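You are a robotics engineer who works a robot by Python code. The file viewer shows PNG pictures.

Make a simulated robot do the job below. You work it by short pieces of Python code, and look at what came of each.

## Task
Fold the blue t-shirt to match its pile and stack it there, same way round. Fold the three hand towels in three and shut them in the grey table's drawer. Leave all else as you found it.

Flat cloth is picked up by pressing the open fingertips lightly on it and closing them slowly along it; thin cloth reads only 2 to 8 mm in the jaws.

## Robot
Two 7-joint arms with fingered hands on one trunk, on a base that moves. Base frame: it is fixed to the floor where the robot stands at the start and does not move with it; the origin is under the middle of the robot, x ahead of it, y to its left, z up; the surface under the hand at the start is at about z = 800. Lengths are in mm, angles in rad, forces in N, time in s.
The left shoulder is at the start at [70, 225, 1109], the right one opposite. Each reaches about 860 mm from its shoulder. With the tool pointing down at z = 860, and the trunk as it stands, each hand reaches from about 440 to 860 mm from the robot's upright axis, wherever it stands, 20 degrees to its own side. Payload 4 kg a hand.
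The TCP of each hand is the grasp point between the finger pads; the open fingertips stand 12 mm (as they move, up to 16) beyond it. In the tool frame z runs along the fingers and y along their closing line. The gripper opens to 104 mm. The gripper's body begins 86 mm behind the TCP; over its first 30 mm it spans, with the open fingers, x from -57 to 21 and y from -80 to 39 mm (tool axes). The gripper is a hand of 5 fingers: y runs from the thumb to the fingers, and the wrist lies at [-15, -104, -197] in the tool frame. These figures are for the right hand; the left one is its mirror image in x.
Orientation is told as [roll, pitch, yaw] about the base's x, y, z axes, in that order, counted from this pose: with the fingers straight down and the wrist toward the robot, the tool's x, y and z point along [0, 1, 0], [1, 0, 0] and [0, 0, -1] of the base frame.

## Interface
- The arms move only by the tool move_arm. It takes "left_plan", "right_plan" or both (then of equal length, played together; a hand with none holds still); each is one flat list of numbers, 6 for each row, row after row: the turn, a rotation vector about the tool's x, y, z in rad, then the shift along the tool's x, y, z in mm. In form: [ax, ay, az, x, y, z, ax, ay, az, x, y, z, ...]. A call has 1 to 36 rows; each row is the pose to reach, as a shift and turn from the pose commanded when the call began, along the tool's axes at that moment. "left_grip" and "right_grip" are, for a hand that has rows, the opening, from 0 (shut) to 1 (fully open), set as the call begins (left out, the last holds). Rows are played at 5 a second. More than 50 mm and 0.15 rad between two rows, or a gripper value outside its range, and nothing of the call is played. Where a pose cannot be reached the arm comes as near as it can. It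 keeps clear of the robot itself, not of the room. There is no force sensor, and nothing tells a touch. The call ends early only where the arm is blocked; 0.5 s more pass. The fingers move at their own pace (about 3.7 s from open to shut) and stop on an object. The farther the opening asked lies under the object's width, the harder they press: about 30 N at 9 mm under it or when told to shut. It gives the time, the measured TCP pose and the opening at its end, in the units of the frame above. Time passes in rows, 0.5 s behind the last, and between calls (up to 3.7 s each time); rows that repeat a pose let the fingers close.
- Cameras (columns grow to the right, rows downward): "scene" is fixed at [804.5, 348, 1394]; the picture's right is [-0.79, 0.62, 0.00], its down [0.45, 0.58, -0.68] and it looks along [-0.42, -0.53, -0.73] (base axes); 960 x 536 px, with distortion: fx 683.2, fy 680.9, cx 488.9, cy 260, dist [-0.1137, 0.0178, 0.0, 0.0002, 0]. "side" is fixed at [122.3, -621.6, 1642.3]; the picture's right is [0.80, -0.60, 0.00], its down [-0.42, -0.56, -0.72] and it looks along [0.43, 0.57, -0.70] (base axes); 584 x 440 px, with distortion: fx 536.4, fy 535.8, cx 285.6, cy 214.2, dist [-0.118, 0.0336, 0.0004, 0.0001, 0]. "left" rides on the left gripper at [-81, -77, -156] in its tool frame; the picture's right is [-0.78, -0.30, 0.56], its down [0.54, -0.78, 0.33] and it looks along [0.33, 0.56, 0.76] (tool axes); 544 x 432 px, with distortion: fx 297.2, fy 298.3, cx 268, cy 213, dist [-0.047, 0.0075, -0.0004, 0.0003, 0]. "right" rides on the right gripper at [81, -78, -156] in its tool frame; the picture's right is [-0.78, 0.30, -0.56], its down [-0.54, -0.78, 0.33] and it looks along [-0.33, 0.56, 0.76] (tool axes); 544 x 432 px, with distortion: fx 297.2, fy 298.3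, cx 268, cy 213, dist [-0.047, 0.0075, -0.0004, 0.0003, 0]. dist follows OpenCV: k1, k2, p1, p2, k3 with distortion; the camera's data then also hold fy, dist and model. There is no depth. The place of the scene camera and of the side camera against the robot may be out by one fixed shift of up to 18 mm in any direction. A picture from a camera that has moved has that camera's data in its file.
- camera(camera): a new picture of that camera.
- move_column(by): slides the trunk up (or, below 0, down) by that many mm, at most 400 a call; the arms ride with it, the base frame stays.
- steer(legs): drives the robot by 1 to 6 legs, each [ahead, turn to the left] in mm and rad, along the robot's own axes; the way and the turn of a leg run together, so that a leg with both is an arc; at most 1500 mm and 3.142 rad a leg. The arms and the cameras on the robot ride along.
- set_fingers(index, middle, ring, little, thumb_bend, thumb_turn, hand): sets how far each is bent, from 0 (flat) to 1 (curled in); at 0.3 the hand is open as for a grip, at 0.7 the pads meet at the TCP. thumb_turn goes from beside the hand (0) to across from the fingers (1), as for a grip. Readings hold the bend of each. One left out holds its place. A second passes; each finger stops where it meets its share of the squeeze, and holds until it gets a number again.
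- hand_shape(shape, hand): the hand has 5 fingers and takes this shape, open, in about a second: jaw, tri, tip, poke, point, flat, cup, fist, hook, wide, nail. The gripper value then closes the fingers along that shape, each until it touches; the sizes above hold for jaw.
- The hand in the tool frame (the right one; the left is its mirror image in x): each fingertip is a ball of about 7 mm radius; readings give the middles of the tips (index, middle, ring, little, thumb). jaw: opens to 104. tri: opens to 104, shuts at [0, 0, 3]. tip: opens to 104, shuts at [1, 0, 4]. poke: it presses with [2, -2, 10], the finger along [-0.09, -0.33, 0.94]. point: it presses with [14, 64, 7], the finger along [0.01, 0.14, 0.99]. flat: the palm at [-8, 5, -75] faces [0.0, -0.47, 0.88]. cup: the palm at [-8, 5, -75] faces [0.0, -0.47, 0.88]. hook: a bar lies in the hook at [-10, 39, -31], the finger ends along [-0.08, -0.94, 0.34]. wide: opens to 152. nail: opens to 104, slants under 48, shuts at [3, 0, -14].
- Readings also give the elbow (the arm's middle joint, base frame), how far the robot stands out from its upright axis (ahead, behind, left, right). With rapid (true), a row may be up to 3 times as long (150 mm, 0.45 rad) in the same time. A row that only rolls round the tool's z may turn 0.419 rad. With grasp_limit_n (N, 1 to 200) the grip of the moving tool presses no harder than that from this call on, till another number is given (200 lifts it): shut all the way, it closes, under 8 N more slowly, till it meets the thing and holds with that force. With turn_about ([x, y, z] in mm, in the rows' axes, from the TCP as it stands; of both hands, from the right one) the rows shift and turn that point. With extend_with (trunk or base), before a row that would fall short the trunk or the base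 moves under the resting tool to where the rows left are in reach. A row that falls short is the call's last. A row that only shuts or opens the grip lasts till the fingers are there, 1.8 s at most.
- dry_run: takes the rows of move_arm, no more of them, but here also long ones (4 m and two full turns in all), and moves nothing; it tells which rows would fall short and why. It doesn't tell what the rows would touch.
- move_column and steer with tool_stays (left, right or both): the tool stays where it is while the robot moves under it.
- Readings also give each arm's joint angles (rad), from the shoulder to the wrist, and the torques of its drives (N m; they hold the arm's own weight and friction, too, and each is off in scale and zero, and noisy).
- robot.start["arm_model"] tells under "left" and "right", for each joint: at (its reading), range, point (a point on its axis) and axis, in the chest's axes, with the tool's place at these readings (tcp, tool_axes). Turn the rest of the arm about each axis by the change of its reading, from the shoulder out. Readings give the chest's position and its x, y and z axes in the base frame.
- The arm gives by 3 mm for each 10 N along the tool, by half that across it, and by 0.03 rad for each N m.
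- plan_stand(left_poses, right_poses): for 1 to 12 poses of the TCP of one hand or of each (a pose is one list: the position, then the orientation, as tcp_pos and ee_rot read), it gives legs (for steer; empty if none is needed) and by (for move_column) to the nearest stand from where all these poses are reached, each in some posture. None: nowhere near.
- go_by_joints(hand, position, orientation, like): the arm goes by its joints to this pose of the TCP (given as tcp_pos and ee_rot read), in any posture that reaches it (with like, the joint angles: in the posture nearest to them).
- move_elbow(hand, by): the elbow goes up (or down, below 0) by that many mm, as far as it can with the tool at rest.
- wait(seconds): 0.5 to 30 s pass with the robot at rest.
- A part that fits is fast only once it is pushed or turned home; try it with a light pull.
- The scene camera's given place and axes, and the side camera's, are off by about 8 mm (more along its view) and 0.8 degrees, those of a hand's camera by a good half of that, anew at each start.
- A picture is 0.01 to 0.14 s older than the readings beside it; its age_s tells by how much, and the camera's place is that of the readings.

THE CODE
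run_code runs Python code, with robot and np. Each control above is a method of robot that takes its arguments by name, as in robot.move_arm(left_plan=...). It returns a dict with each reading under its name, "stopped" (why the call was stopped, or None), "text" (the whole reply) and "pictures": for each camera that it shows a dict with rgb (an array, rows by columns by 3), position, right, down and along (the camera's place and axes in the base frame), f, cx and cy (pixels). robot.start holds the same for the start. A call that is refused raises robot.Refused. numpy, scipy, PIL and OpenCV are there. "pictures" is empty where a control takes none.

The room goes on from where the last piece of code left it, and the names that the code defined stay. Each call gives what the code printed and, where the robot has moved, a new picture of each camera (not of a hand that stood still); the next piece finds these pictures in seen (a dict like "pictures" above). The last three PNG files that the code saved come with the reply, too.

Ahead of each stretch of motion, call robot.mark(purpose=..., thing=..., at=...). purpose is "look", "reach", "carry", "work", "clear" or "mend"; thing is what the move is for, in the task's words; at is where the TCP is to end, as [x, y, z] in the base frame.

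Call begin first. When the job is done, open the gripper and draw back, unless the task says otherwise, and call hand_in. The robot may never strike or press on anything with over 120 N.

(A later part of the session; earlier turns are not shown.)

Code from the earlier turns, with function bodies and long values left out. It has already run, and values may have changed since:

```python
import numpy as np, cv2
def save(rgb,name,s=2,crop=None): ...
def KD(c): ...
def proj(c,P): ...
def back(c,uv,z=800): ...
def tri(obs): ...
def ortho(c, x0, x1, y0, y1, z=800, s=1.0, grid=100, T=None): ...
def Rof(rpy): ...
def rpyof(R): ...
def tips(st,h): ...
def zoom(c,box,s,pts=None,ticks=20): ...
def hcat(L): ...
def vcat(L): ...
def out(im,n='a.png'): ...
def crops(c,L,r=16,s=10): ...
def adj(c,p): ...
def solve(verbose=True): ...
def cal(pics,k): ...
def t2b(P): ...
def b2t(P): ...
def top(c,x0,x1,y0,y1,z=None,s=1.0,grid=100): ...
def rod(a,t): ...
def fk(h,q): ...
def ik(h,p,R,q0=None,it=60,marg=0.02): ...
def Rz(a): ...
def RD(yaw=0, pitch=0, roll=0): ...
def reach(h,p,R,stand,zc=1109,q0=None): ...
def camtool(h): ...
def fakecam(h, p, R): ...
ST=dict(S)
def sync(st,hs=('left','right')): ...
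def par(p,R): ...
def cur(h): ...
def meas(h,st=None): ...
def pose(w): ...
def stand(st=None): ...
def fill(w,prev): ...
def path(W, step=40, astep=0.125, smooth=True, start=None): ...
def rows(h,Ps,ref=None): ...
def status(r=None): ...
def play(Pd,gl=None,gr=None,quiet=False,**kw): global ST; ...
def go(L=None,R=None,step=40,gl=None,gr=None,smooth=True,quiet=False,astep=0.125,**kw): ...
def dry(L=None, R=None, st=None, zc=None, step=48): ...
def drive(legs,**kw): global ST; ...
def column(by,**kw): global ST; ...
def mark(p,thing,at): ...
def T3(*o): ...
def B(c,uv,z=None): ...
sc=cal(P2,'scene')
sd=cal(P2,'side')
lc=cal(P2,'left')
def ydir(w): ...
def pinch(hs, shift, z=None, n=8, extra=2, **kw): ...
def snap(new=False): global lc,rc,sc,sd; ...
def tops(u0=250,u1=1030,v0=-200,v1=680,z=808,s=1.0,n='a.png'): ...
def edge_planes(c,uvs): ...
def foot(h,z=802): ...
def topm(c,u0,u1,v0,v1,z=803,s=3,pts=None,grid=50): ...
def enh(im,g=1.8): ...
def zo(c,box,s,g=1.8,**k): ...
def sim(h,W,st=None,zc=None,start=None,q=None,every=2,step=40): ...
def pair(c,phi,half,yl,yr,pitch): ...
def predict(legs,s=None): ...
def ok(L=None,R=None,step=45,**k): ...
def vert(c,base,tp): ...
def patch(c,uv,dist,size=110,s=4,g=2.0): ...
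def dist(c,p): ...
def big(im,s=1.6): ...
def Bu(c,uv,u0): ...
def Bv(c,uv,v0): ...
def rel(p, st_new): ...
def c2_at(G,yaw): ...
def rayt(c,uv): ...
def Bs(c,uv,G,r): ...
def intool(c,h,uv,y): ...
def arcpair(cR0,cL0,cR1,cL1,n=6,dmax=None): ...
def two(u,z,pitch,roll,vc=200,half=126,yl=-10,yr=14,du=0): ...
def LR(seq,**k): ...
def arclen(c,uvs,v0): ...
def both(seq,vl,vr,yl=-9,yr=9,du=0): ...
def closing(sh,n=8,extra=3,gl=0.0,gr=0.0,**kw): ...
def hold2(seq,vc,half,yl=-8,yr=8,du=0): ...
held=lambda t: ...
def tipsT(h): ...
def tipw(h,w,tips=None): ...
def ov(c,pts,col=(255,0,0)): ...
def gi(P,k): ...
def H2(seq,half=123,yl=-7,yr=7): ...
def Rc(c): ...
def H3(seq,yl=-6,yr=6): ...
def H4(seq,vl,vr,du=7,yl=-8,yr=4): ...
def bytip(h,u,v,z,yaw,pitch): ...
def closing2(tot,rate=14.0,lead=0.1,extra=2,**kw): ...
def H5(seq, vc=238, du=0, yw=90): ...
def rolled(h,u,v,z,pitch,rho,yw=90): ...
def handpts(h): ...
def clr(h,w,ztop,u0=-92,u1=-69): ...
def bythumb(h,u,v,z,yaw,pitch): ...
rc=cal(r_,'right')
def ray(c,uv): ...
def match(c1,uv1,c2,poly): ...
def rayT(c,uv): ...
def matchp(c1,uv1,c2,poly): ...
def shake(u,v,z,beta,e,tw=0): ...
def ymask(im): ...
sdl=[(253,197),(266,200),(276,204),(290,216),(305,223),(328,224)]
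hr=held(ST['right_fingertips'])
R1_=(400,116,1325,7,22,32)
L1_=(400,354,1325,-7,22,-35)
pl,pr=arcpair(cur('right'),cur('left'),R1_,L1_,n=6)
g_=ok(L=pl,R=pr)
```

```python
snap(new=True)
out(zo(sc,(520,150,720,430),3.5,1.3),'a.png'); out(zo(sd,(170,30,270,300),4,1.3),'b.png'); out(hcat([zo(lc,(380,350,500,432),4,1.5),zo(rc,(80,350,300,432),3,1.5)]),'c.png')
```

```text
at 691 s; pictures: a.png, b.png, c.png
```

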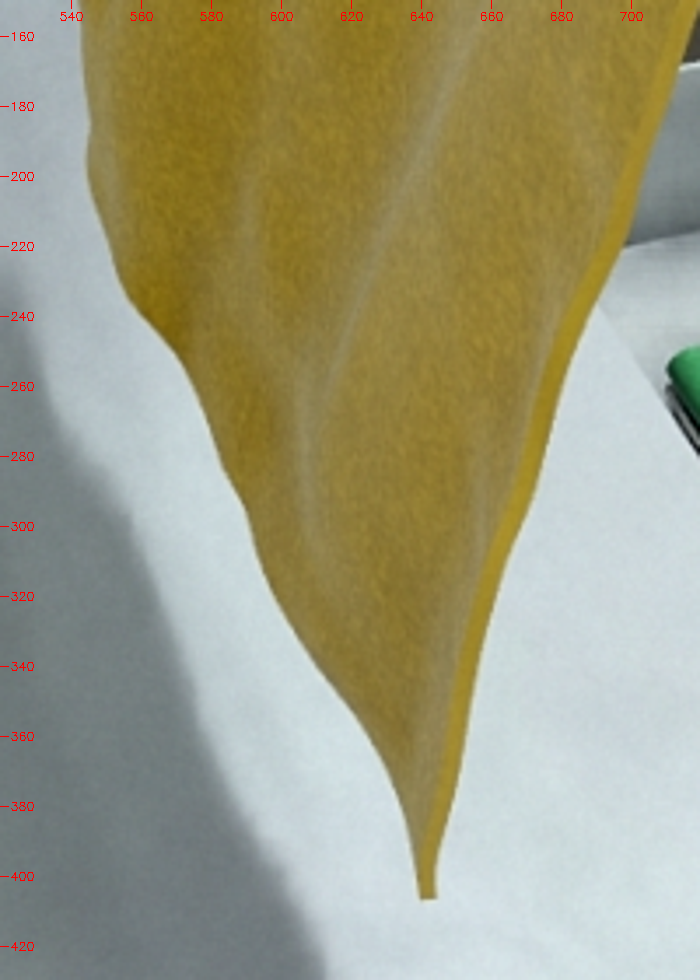

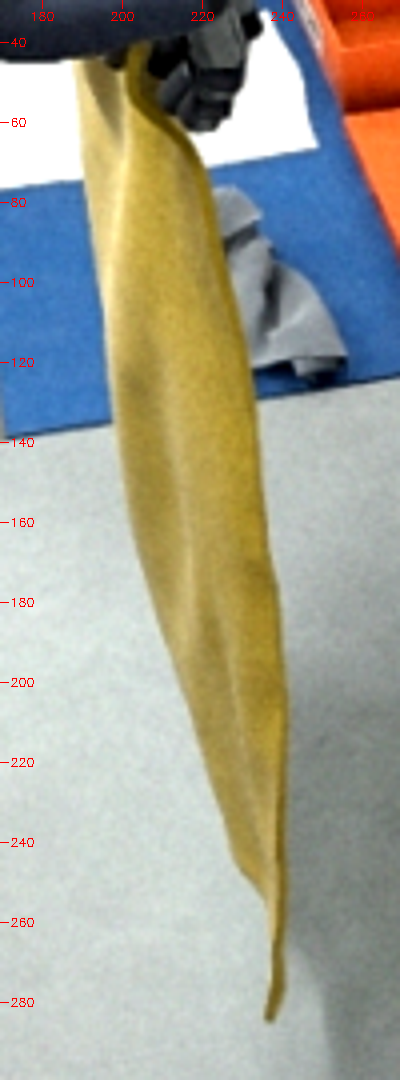

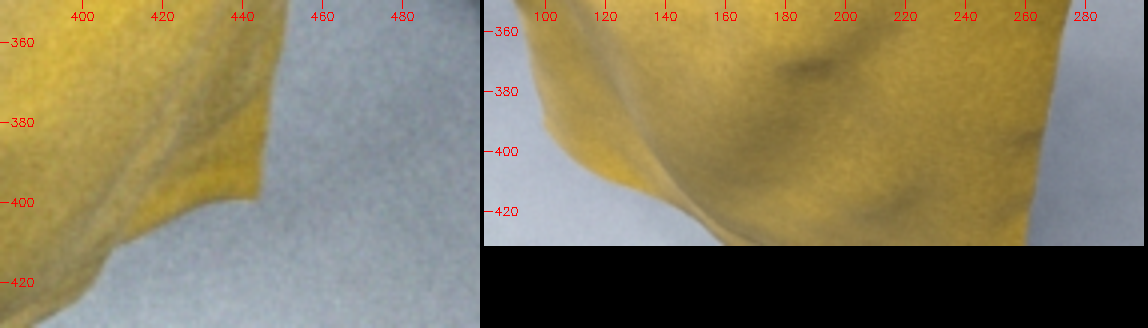

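```python
hR=T3((sd,(237,285)),(lc,(444,399))); hL=T3((sc,(642,406)),(rc,(99,392))); print(np.linalg.norm(hR-hL))
zt=1325-((hL[2]+hR[2])/2-803); print('touch z',zt)
def H6(seq,vc=235,half=122,yl=-7,yr=7):
    return [(s[0],vc+half,s[1],yl,s[2],-s[3]) for s in seq],[(s[0],vc-half,s[1],yr,s[2],s[3]) for s in seq]
pl1,pr1=H6([(330,1305,14,32),(262,zt+12,5,30)])
pl2,pr2=H6([(268,zt,5,30),(293,zt-5,7,30),(318,zt-13,10,28),(345,zt-30,13,27),(440,zt-145,22,22),(545,zt-262,32,16),(612,zt-338,40,10),(618,870,42,8),(590,832,42,6)])
print(ok(L=pl1+pl2,R=pr1+pr2)); print(np.round(pl2))
```

```text
[398.8  76.2 868.7] [1.2 1.2]
[412.9 367.3 863.6] [1.2 1.2]
291.5183812851498
touch z 1261.8326765657098
True
[[ 268.  357. 1262.   -7.    5.  -30.]
 [ 293.  357. 1257.   -7.    7.  -30.]
 [ 318.  357. 1249.   -7.   10.  -28.]
 [ 345.  357. 1232.   -7.   13.  -27.]
 [ 440.  357. 1117.   -7.   22.  -22.]
 [ 545.  357. 1000.   -7.   32.  -16.]
 [ 612.  357.  924.   -7.   40.  -10.]
 [ 618.  357.  870.   -7.   42.   -8.]
 [ 590.  357.  832.   -7.   42.   -6.]]
at 691 s; pictures: scene, side
```

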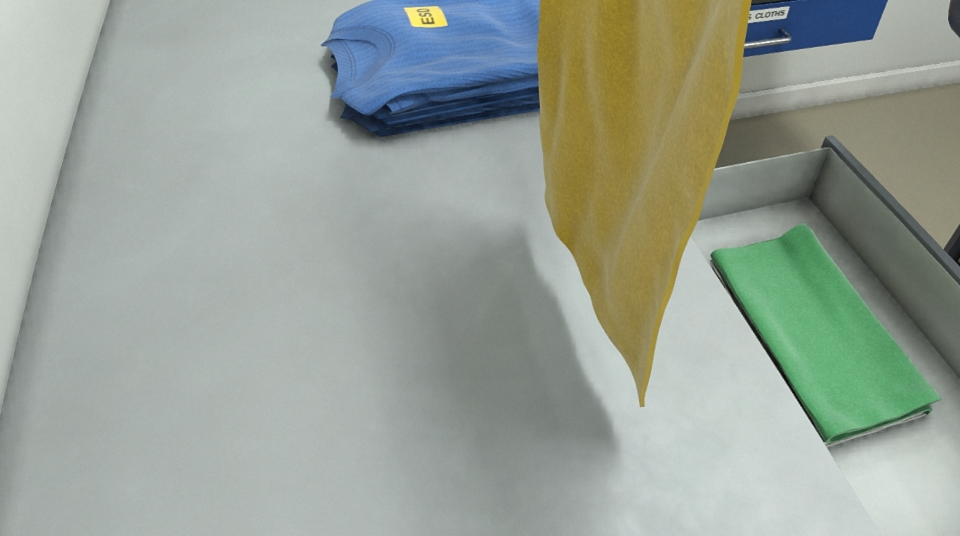

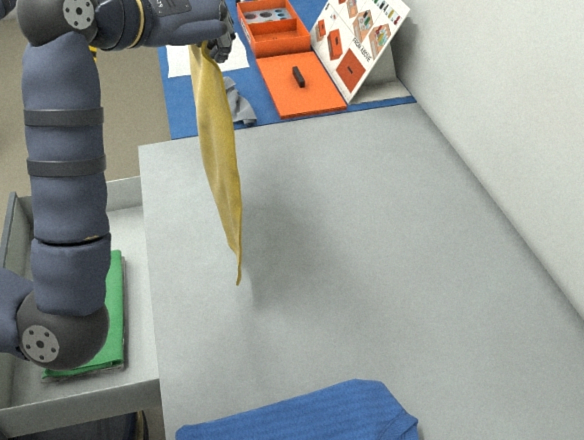

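```python
pl3,pr3=H6([(588,835,42,6),(582,839,42,6)])
pl4=[(560,362,850,-10,38,-5),(535,374,890,-35,18,0),(480,380,885,-66,6,0)]; pr4=[(560,108,850,10,38,5),(535,90,890,35,18,0),(480,80,885,66,6,0)]
g_=ok(L=pl1+pl2+pl3+pl4,R=pr1+pr2+pr3+pr4); print(g_)
if g_:
    mark('work','yellow hand towel',(590,235,832))
    go(L=pl1,R=pr1,step=18,quiet=True)
    go(L=pl2,R=pr2,step=25)
    print('held',held(ST['left_fingertips']),held(ST['right_fingertips']))
```

```text
True
left [591.2 357.1 831.   -6.9  41.9  -6. ] gap 0.0 q [ 0.66  0.3  -0.72  1.02 -0.59 -0.19  1.32] elbow [102. 523. 962.]
right [591.1 112.5 831.2   6.9  41.7   6.1] gap 0.0 q [ 0.59  0.13 -0.48  1.03 -0.37 -0.2   0.83] elbow [ 95. -44. 941.]
stand [-172.6  211.2    0.7] chest z 1204.0 stopped None t 699.2
held 11.05 9.7
at 699 s; pictures: scene, right, left, side
```

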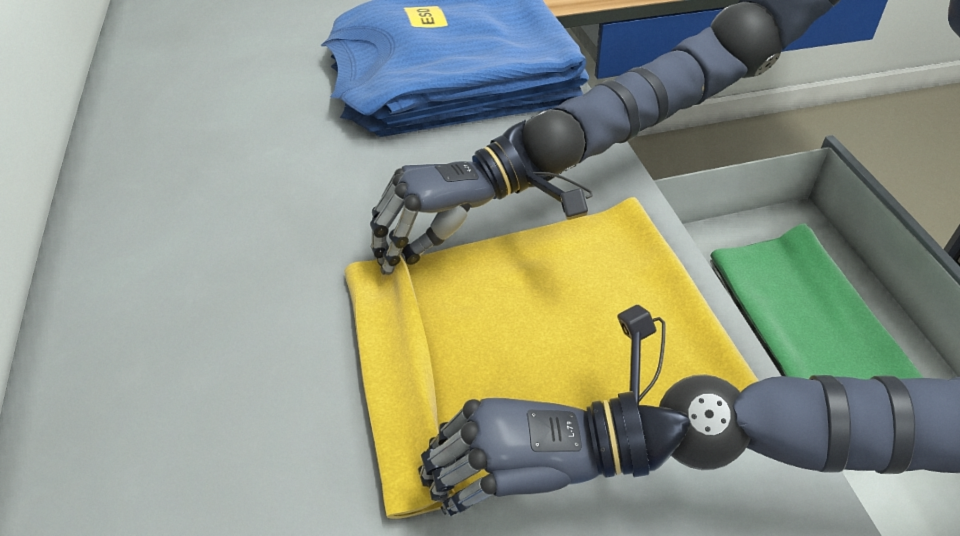

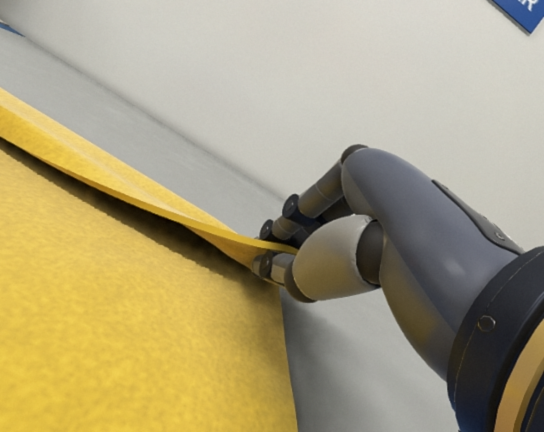

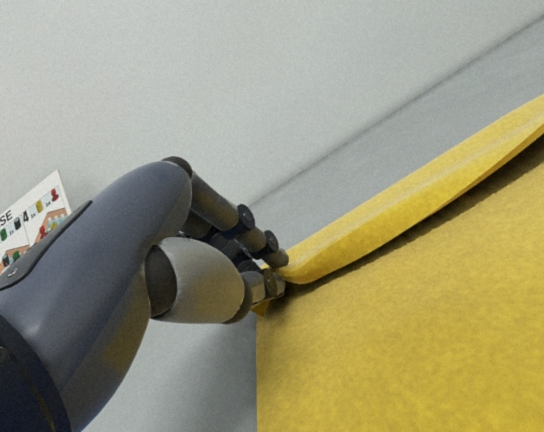

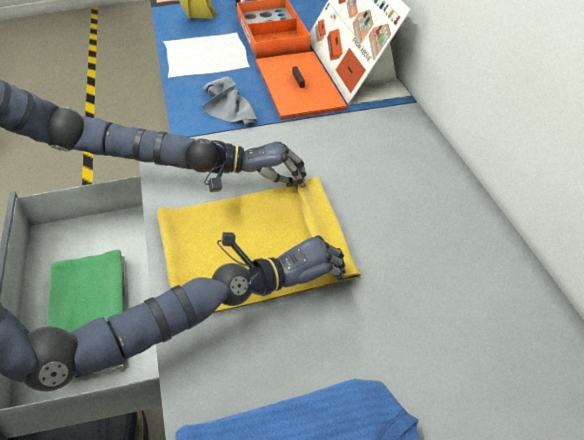

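```python
snap()
tops(200,700,0,450,z=804,s=1.3,n='a.png')
out(hcat([zo(sc,(580,180,700,280),5,1.2),zo(sd,(145,195,215,300),5,1.2)]),'b.png')
print('hem',B(sc,[(635,197),(690,277),(752,373)],804).round(1),B(sd,[(158,209),(168,280)],804).round(1))
print('right side',B(sc,[(600,213),(530,229),(480,241)],804).round(1),B(sd,[(220,309),(260,300)],804).round(1))
print('left side',B(sd,[(172,209),(200,204),(240,195)],804).round(1))
print('crease',B(sc,[(346,267),(387,516)],808).round(1))
```

```text
hem [[276.6  59.6 804. ]
 [270.2 200.2 804. ]
 [266.8 334.8 804. ]] [[271.1 382.9 804. ]
 [273.9 173.6 804. ]]
right side [[329.7  74.9 804. ]
 [420.5  78.1 804. ]
 [483.   81.1 804. ]] [[362.7  79.3 804. ]
 [439.9  80.7 804. ]]
left side [[301.9 374.6 804. ]
 [365.3 374.3 804. ]
 [458.3 380.1 804. ]]
crease [[640.9  82.9 808. ]
 [644.1 382.1 808. ]]
at 699 s; pictures: a.png, b.png
```

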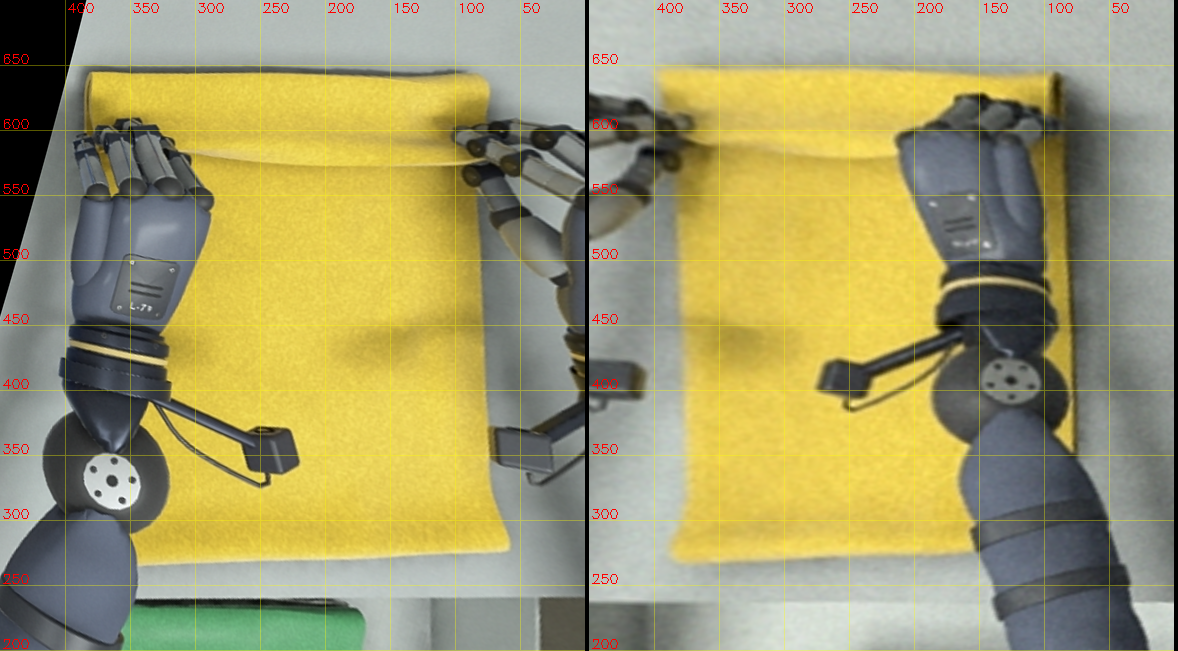

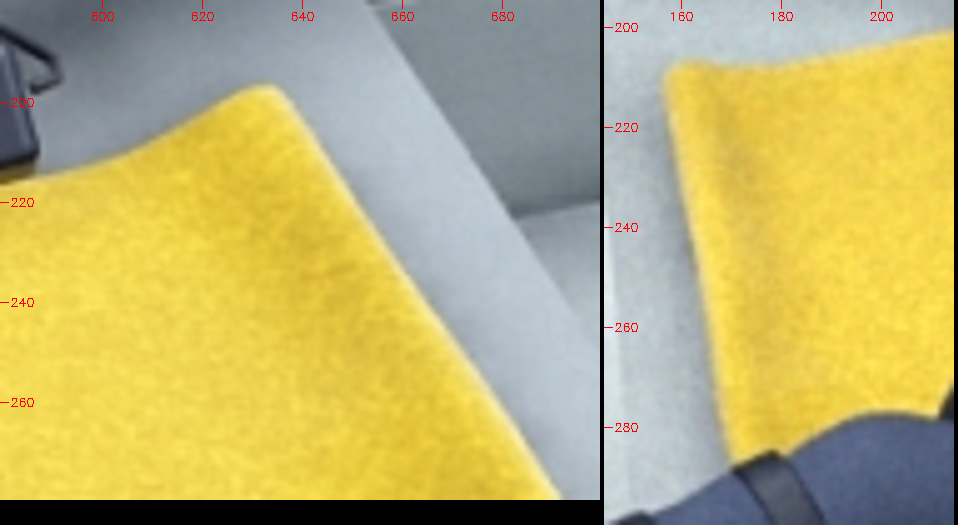

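```python
status()
print(pl3,pr3,pl4,pr4)
```

```text
left [591.2 357.1 831.   -6.9  41.9  -6. ] gap 0.0 q [ 0.66  0.3  -0.72  1.02 -0.59 -0.19  1.32] elbow [102. 523. 962.]
right [591.1 112.5 831.2   6.9  41.7   6.1] gap 0.0 q [ 0.59  0.13 -0.48  1.03 -0.37 -0.2   0.83] elbow [ 95. -44. 941.]
stand [-172.6  211.2    0.7] chest z 1204.0 stopped None t 699.2
[(588, 357, 835, -7, 42, -6), (582, 357, 839, -7, 42, -6)] [(588, 113, 835, 7, 42, 6), (582, 113, 839, 7, 42, 6)] [(560, 362, 850, -10, 38, -5), (535, 374, 890, -35, 18, 0), (480, 380, 885, -66, 6, 0)] [(560, 108, 850, 10, 38, 5), (535, 90, 890, 35, 18, 0), (480, 80, 885, 66, 6, 0)]
at 699 s; pictures: none, as the robot has not moved
```

```python
snap(new=True)
out(vcat([sc['rgb']]) if False else sc['rgb'],'a.png')
out(top(sc,150,750,-50,500,s=1.6),'b.png')
out(hcat([lc['rgb'],rc['rgb']]),'c.png')
```

```text
at 699 s; pictures: a.png, b.png, c.png
```

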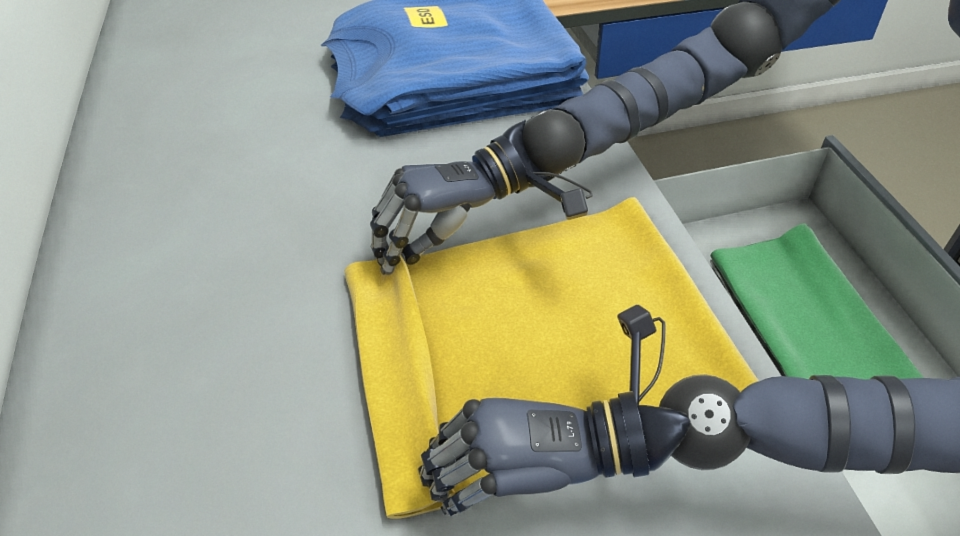

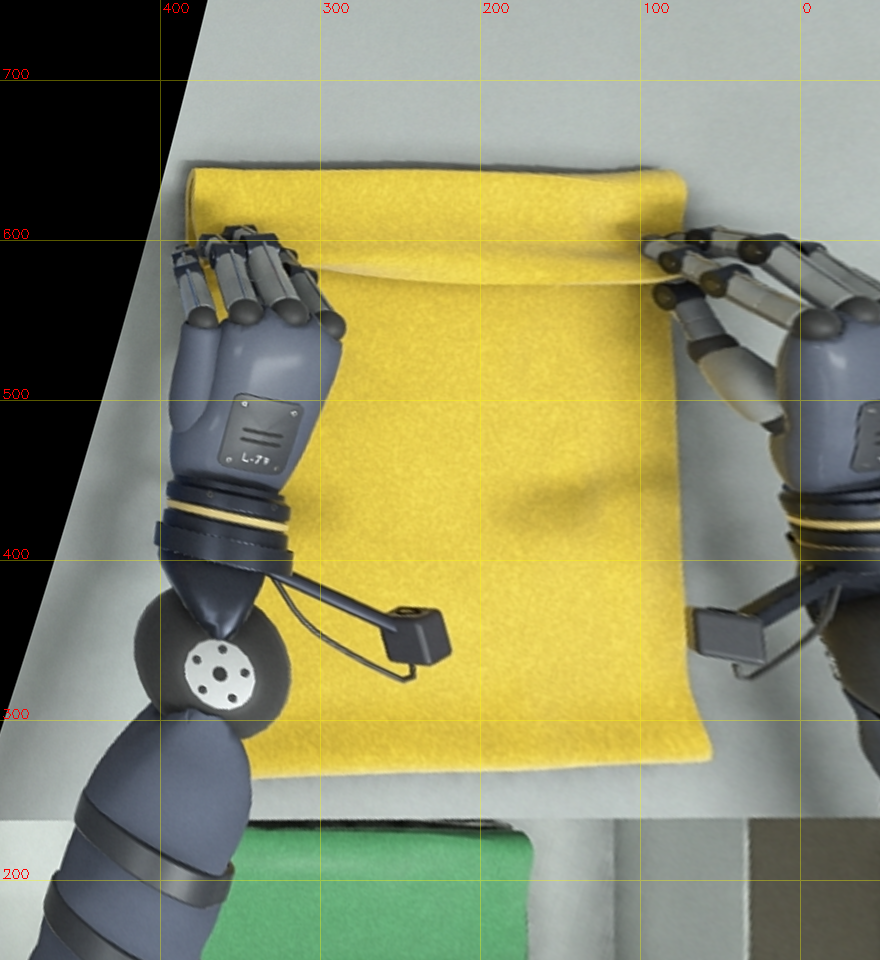

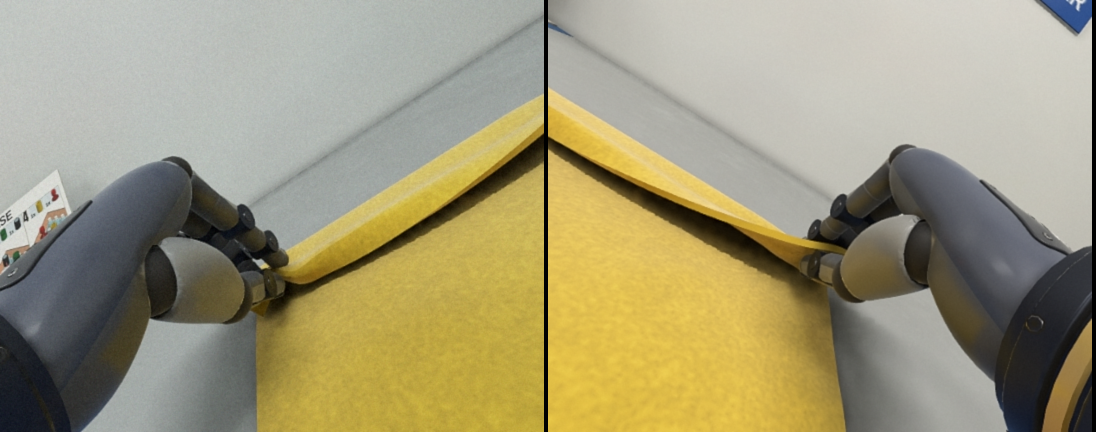

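```python
p=proj(sd,t2b(np.array([[270,79,803],[642,79,803],[270,378,803],[642,378,803.]])))
print(p)
out(sd['rgb'],'a.png')
x0,y0=int(p[0][0]-45),int(p[0][1]-45)
out(zo(sd,(x0,y0,x0+90,y0+80),10,g=1.2),'b.png')
out(zo(sc,(370,470,470,536),9,g=1.2),'c.png')
```

```text
[[170.96 319.56]
 [360.94 279.38]
 [157.76 210.9 ]
 [317.37 182.05]]
at 699 s; pictures: a.png, b.png, c.png
```

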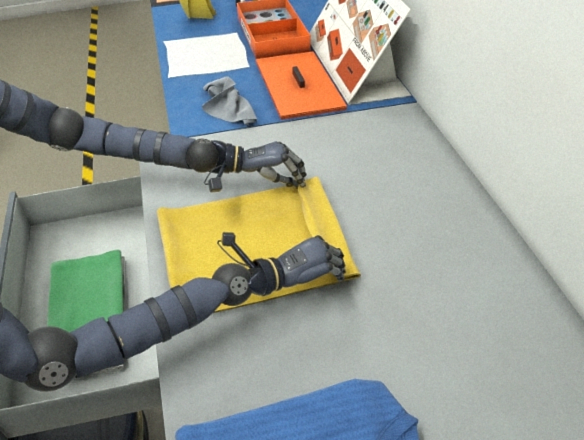

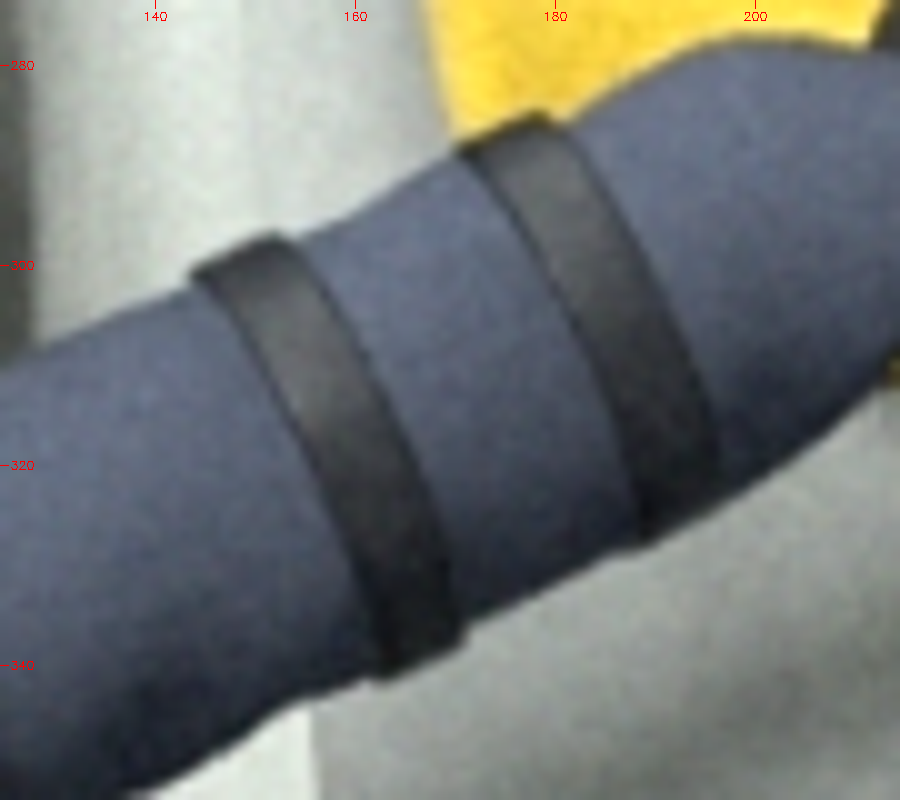

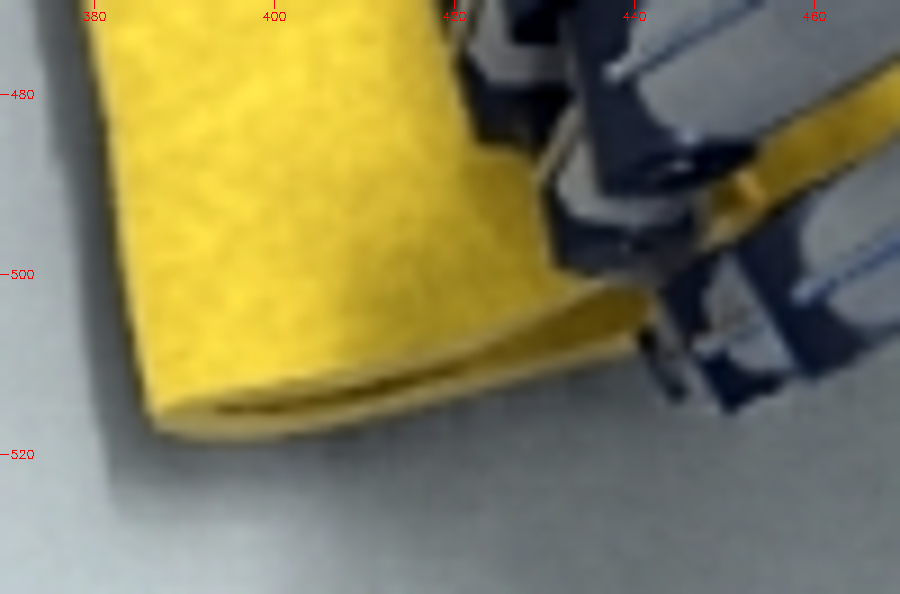

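```python
for v0 in (376,379,382):
    print(v0,[Bv(sc,np.array(p,float),v0).round(0).tolist() for p in [(387,516),(392,517.5),(400,517),(420,512.5),(440,508),(394,514),(410,511),(425,506),(436,501)]])
out(zo(sd,(140,190,220,290),9,g=1.0),'b.png')
out(zo(sc,(590,180,680,260),10,g=1.0),'c.png')
out(zo(sd,(320,240,380,300),12,g=1.0),'a.png')
```

```text
376 [[645.0, 376.0, 794.0], [641.0, 376.0, 788.0], [634.0, 376.0, 785.0], [616.0, 376.0, 783.0], [598.0, 376.0, 782.0], [639.0, 376.0, 794.0], [624.0, 376.0, 792.0], [611.0, 376.0, 795.0], [600.0, 376.0, 800.0]]
379 [[645.0, 379.0, 801.0], [641.0, 379.0, 795.0], [634.0, 379.0, 792.0], [616.0, 379.0, 791.0], [598.0, 379.0, 789.0], [638.0, 379.0, 801.0], [624.0, 379.0, 799.0], [611.0, 379.0, 802.0], [600.0, 379.0, 806.0]]
382 [[644.0, 382.0, 808.0], [640.0, 382.0, 802.0], [634.0, 382.0, 799.0], [616.0, 382.0, 798.0], [598.0, 382.0, 797.0], [638.0, 382.0, 808.0], [624.0, 382.0, 806.0], [611.0, 382.0, 809.0], [600.0, 382.0, 813.0]]
at 699 s; pictures: b.png, c.png, a.png
```

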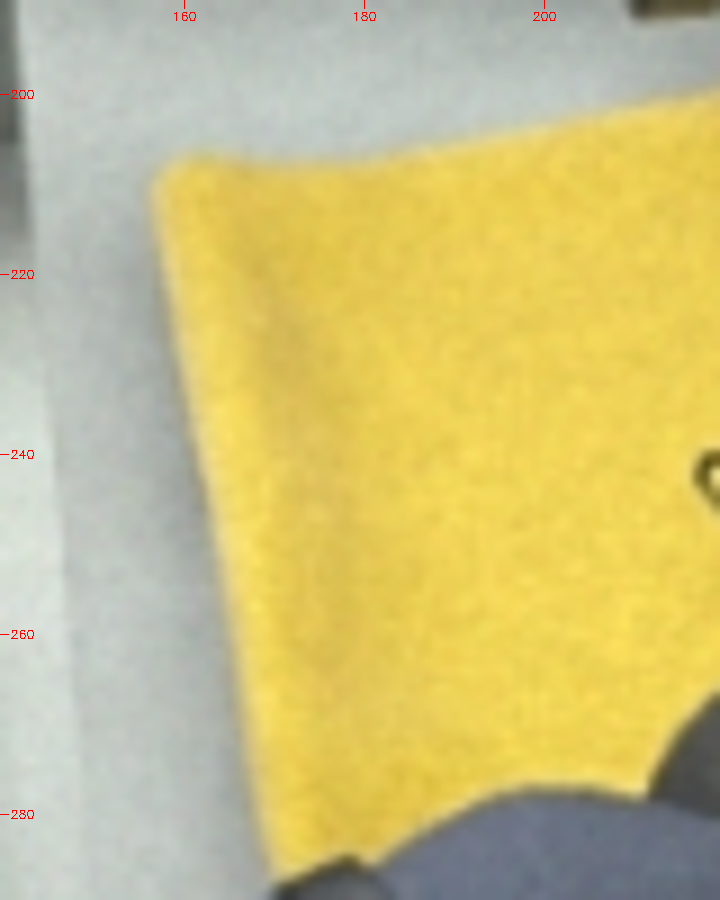

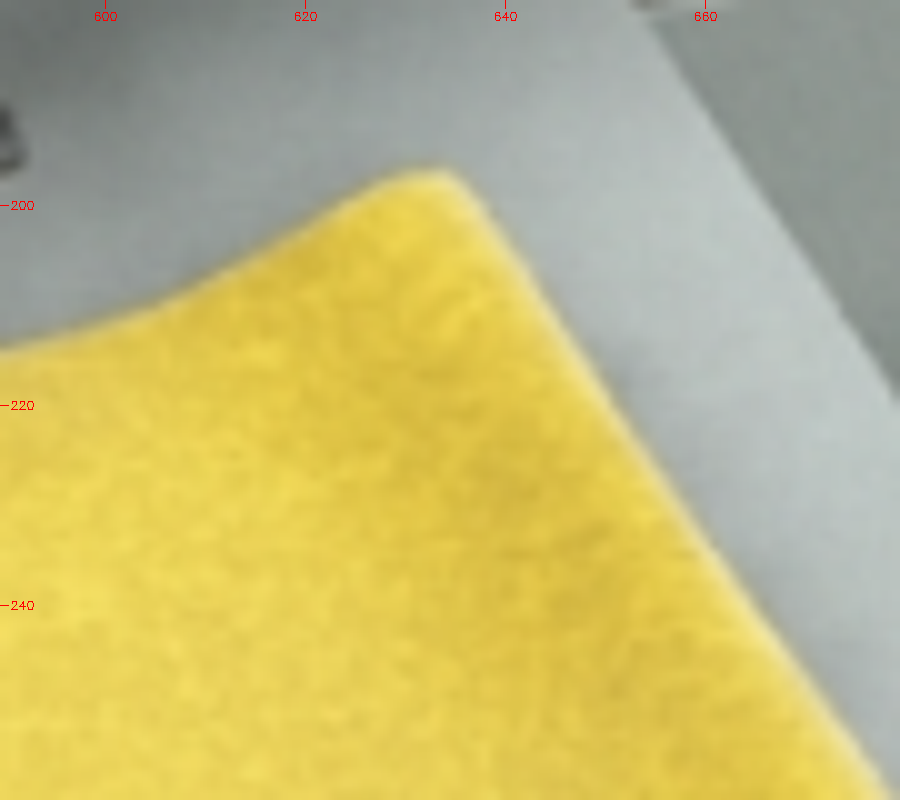

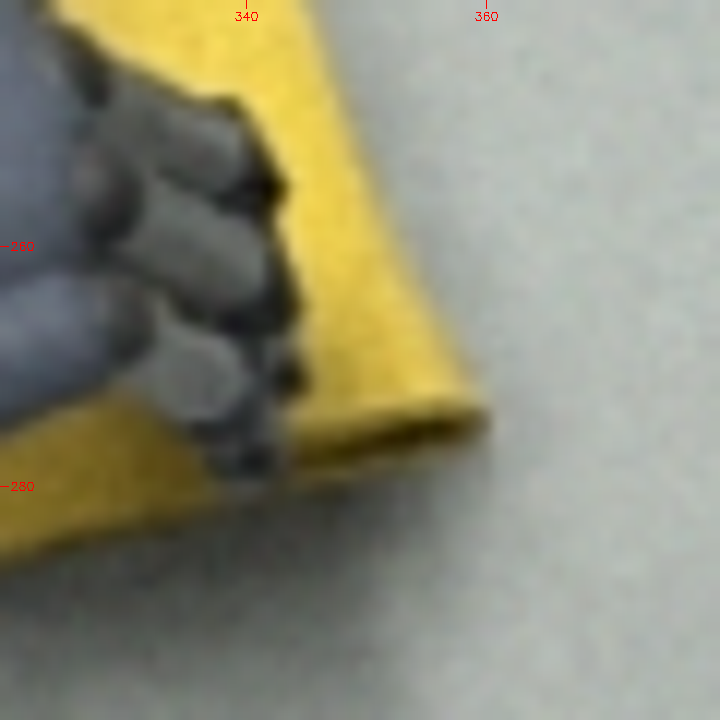

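```python
for v0 in (375,378,381):
    print(v0,[Bv(sd,np.array(p,float),v0).round(0).tolist() for p in [(156.5,211),(160,207),(170,207.5),(180,207.5),(200,203),(219,199)]])
for v0 in (76,79,82):
    print(v0,[Bv(sc,np.array(p,float),v0).round(0).tolist() for p in [(635,197.5),(631,196.5),(626,198),(615,205),(603,210.5),(590,214.5)]])
print([Bv(sd,np.array(p,float),79).round(0).tolist() for p in [(360.5,275),(357,272.5),(355,278),(345,279.5),(320,286)]])
```

```text
375 [[268.0, 375.0, 806.0], [277.0, 375.0, 816.0], [298.0, 375.0, 809.0], [320.0, 375.0, 804.0], [366.0, 375.0, 806.0], [409.0, 375.0, 808.0]]
378 [[267.0, 378.0, 803.0], [277.0, 378.0, 813.0], [298.0, 378.0, 806.0], [320.0, 378.0, 801.0], [366.0, 378.0, 804.0], [409.0, 378.0, 805.0]]
381 [[267.0, 381.0, 801.0], [277.0, 381.0, 811.0], [298.0, 381.0, 804.0], [320.0, 381.0, 798.0], [366.0, 381.0, 801.0], [410.0, 381.0, 803.0]]
76 [[286.0, 76.0, 820.0], [292.0, 76.0, 823.0], [298.0, 76.0, 822.0], [312.0, 76.0, 814.0], [327.0, 76.0, 808.0], [343.0, 76.0, 806.0]]
79 [[288.0, 79.0, 823.0], [294.0, 79.0, 826.0], [300.0, 79.0, 825.0], [313.0, 79.0, 817.0], [328.0, 79.0, 812.0], [345.0, 79.0, 809.0]]
82 [[290.0, 82.0, 826.0], [295.0, 82.0, 829.0], [302.0, 82.0, 828.0], [315.0, 82.0, 820.0], [330.0, 82.0, 815.0], [346.0, 82.0, 812.0]]
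[[640.0, 79.0, 817.0], [632.0, 79.0, 828.0], [629.0, 79.0, 812.0], [608.0, 79.0, 814.0], [558.0, 79.0, 810.0]]
at 699 s; pictures: none, as the robot has not moved
```

```python
pl5=pl4+[(425,372,865,-86,4,0),(404,367,842,-89,4,0)]
pr5=pr4+[(425,86,865,86,4,0),(404,90,842,89,4,0)]
print(ok(L=pl3+pl5+[(403,366,809.5,-89,4,0)],R=pr3+pr5+[(403,91,809.5,89,4,0)],v=1))
Lf,Rf=H5([(403,860,5,125),(385,980,12,127),(340,1085,18,128),(275,1160,20,128)],vc=229)
print(ok(L=pl3+pl5+[(403,366,809.5,-89,4,0)]+Lf,R=pr3+pr5+[(403,91,809.5,89,4,0)]+Rf,v=1))
```

```text
dry: 14 rows; every row is in reach
True
dry: 23 rows; every row is in reach
True
at 699 s; pictures: scene, side
```

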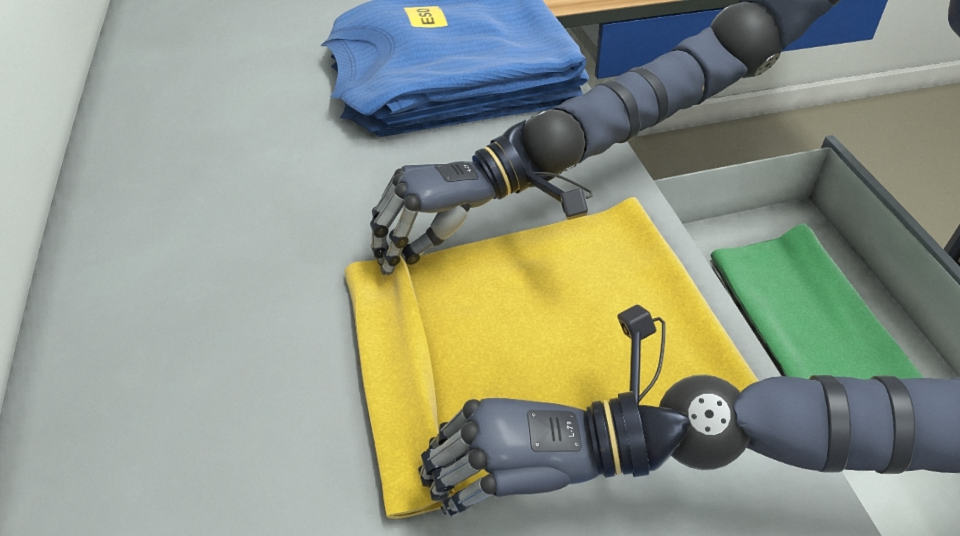

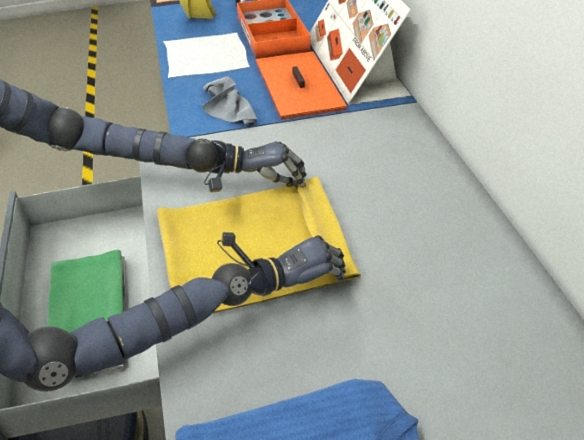

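```python
mark('clear','yellow hand towel',(560,362,850))
go(L=pl3,R=pr3,gl=0.28,gr=0.28,step=2,quiet=True)
mark('reach','yellow hand towel',(403,366,810))
go(L=pl5,R=pr5,step=40)
snap(new=True)
out(top(sc,200,700,0,450,s=1.8),'a.png')
out(hcat([lc['rgb'],rc['rgb']]),'c.png')
```

```text
left [405.3 367.2 842.4 -88.9   3.8   0.2] gap 30.6 q [ 1.62  0.55 -2.26  1.19 -0.34  0.78  1.5 ] elbow [ 182.  598. 1202.]
right [405.   90.  841.6  89.1   4.1  -0.1] gap 29.1 q [ 1.13  0.62 -1.34  1.22  1.91 -1.05 -1.19] elbow [ 154. -185. 1086.]
stand [-172.5  211.2    0.7] chest z 1201.9 stopped None t 704.2
at 704 s; pictures: scene, right, left, side, a.png, c.png
```

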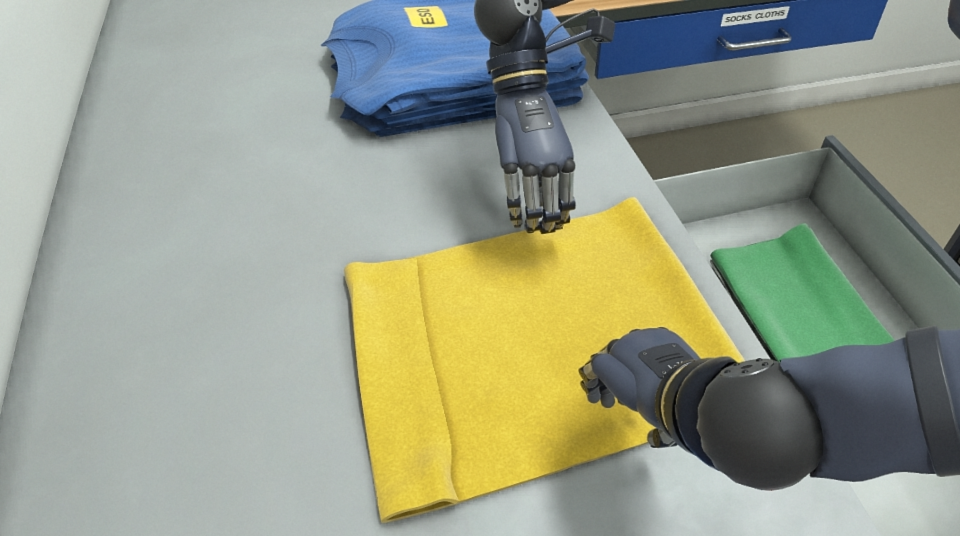

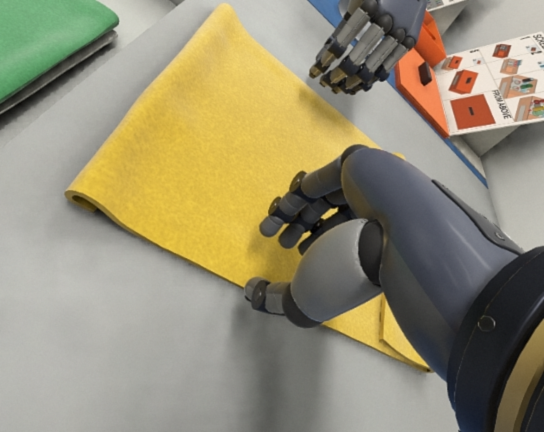

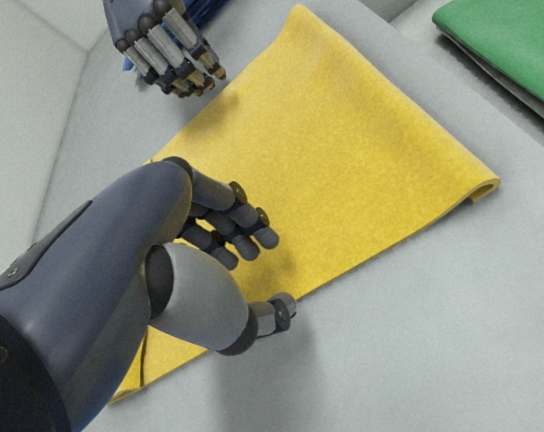

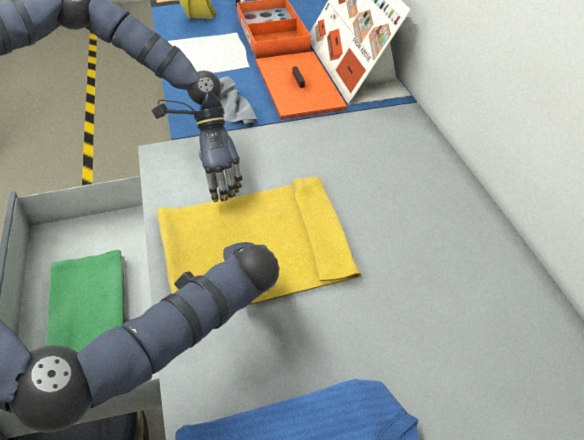

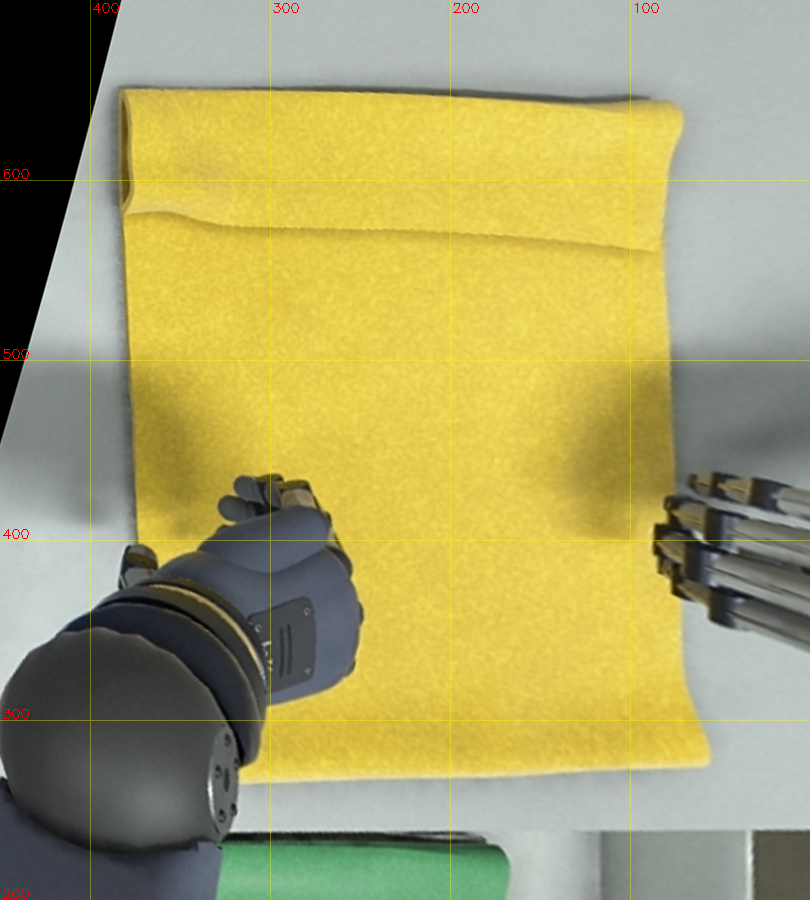

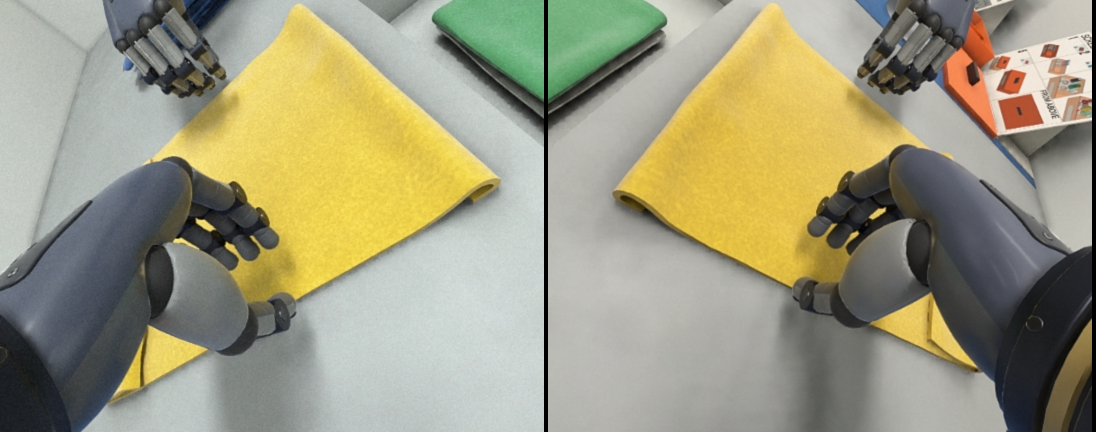

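```python
out(hcat([zo(lc,(440,160,510,230),9,g=1.0,ticks=10),zo(rc,(55,170,125,240),9,g=1.0,ticks=10)]),'a.png')
out(top(lc,240,680,300,440,z=802,s=2.5,grid=20),'b.png')
out(top(rc,240,680,20,160,z=802,s=2.5,grid=20),'c.png')
```

```text
at 704 s; pictures: a.png, b.png, c.png
```

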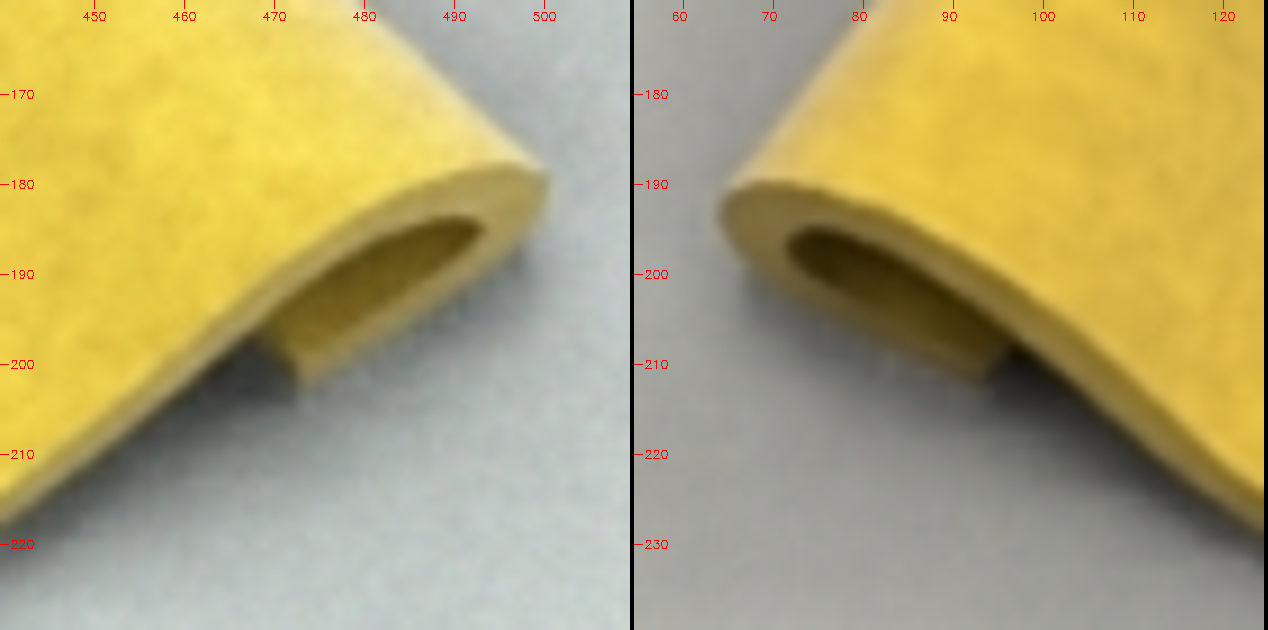

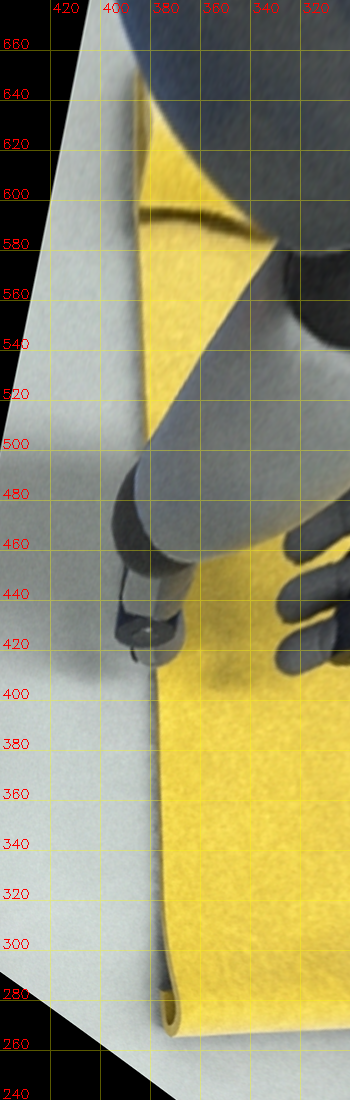

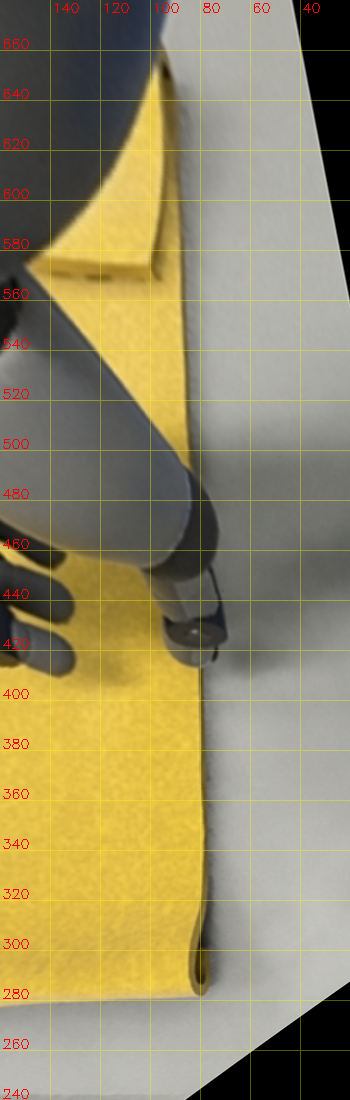

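```python
Lg=[(403,365,825,-89,4,0),(403,365,809.5,-89,4,0)]; Rg=[(409,92,825,90,4,0),(410,92,809.5,90,4,0)]
assert ok(L=Lg,R=Rg)
go(L=Lg,R=Rg,step=[18,9],quiet=True)
mark('work','yellow hand towel',(403,353,810))
pinch(['left','right'],12)
print(held(ST['left_fingertips']),held(ST['right_fingertips']))
snap(new=True)
out(hcat([lc['rgb'],rc['rgb']]),'c.png')
```

```text
left [403.7 352.2 815.4 -88.8   4.1   0.2] gap 0.0 q [ 1.51  0.52 -2.18  1.13 -0.4   0.77  1.52] elbow [ 186.  589. 1175.]
right [411.6 105.  814.9  89.8   4.4  -0.4] gap 0.0 q [ 1.08  0.53 -1.33  1.11  1.9  -1.04 -1.26] elbow [ 162. -161. 1072.]
stand [-172.5  211.2    0.7] chest z 1205.1 stopped None t 707.6
16.4 13.25
at 708 s; pictures: scene, right, left, side, c.png
```

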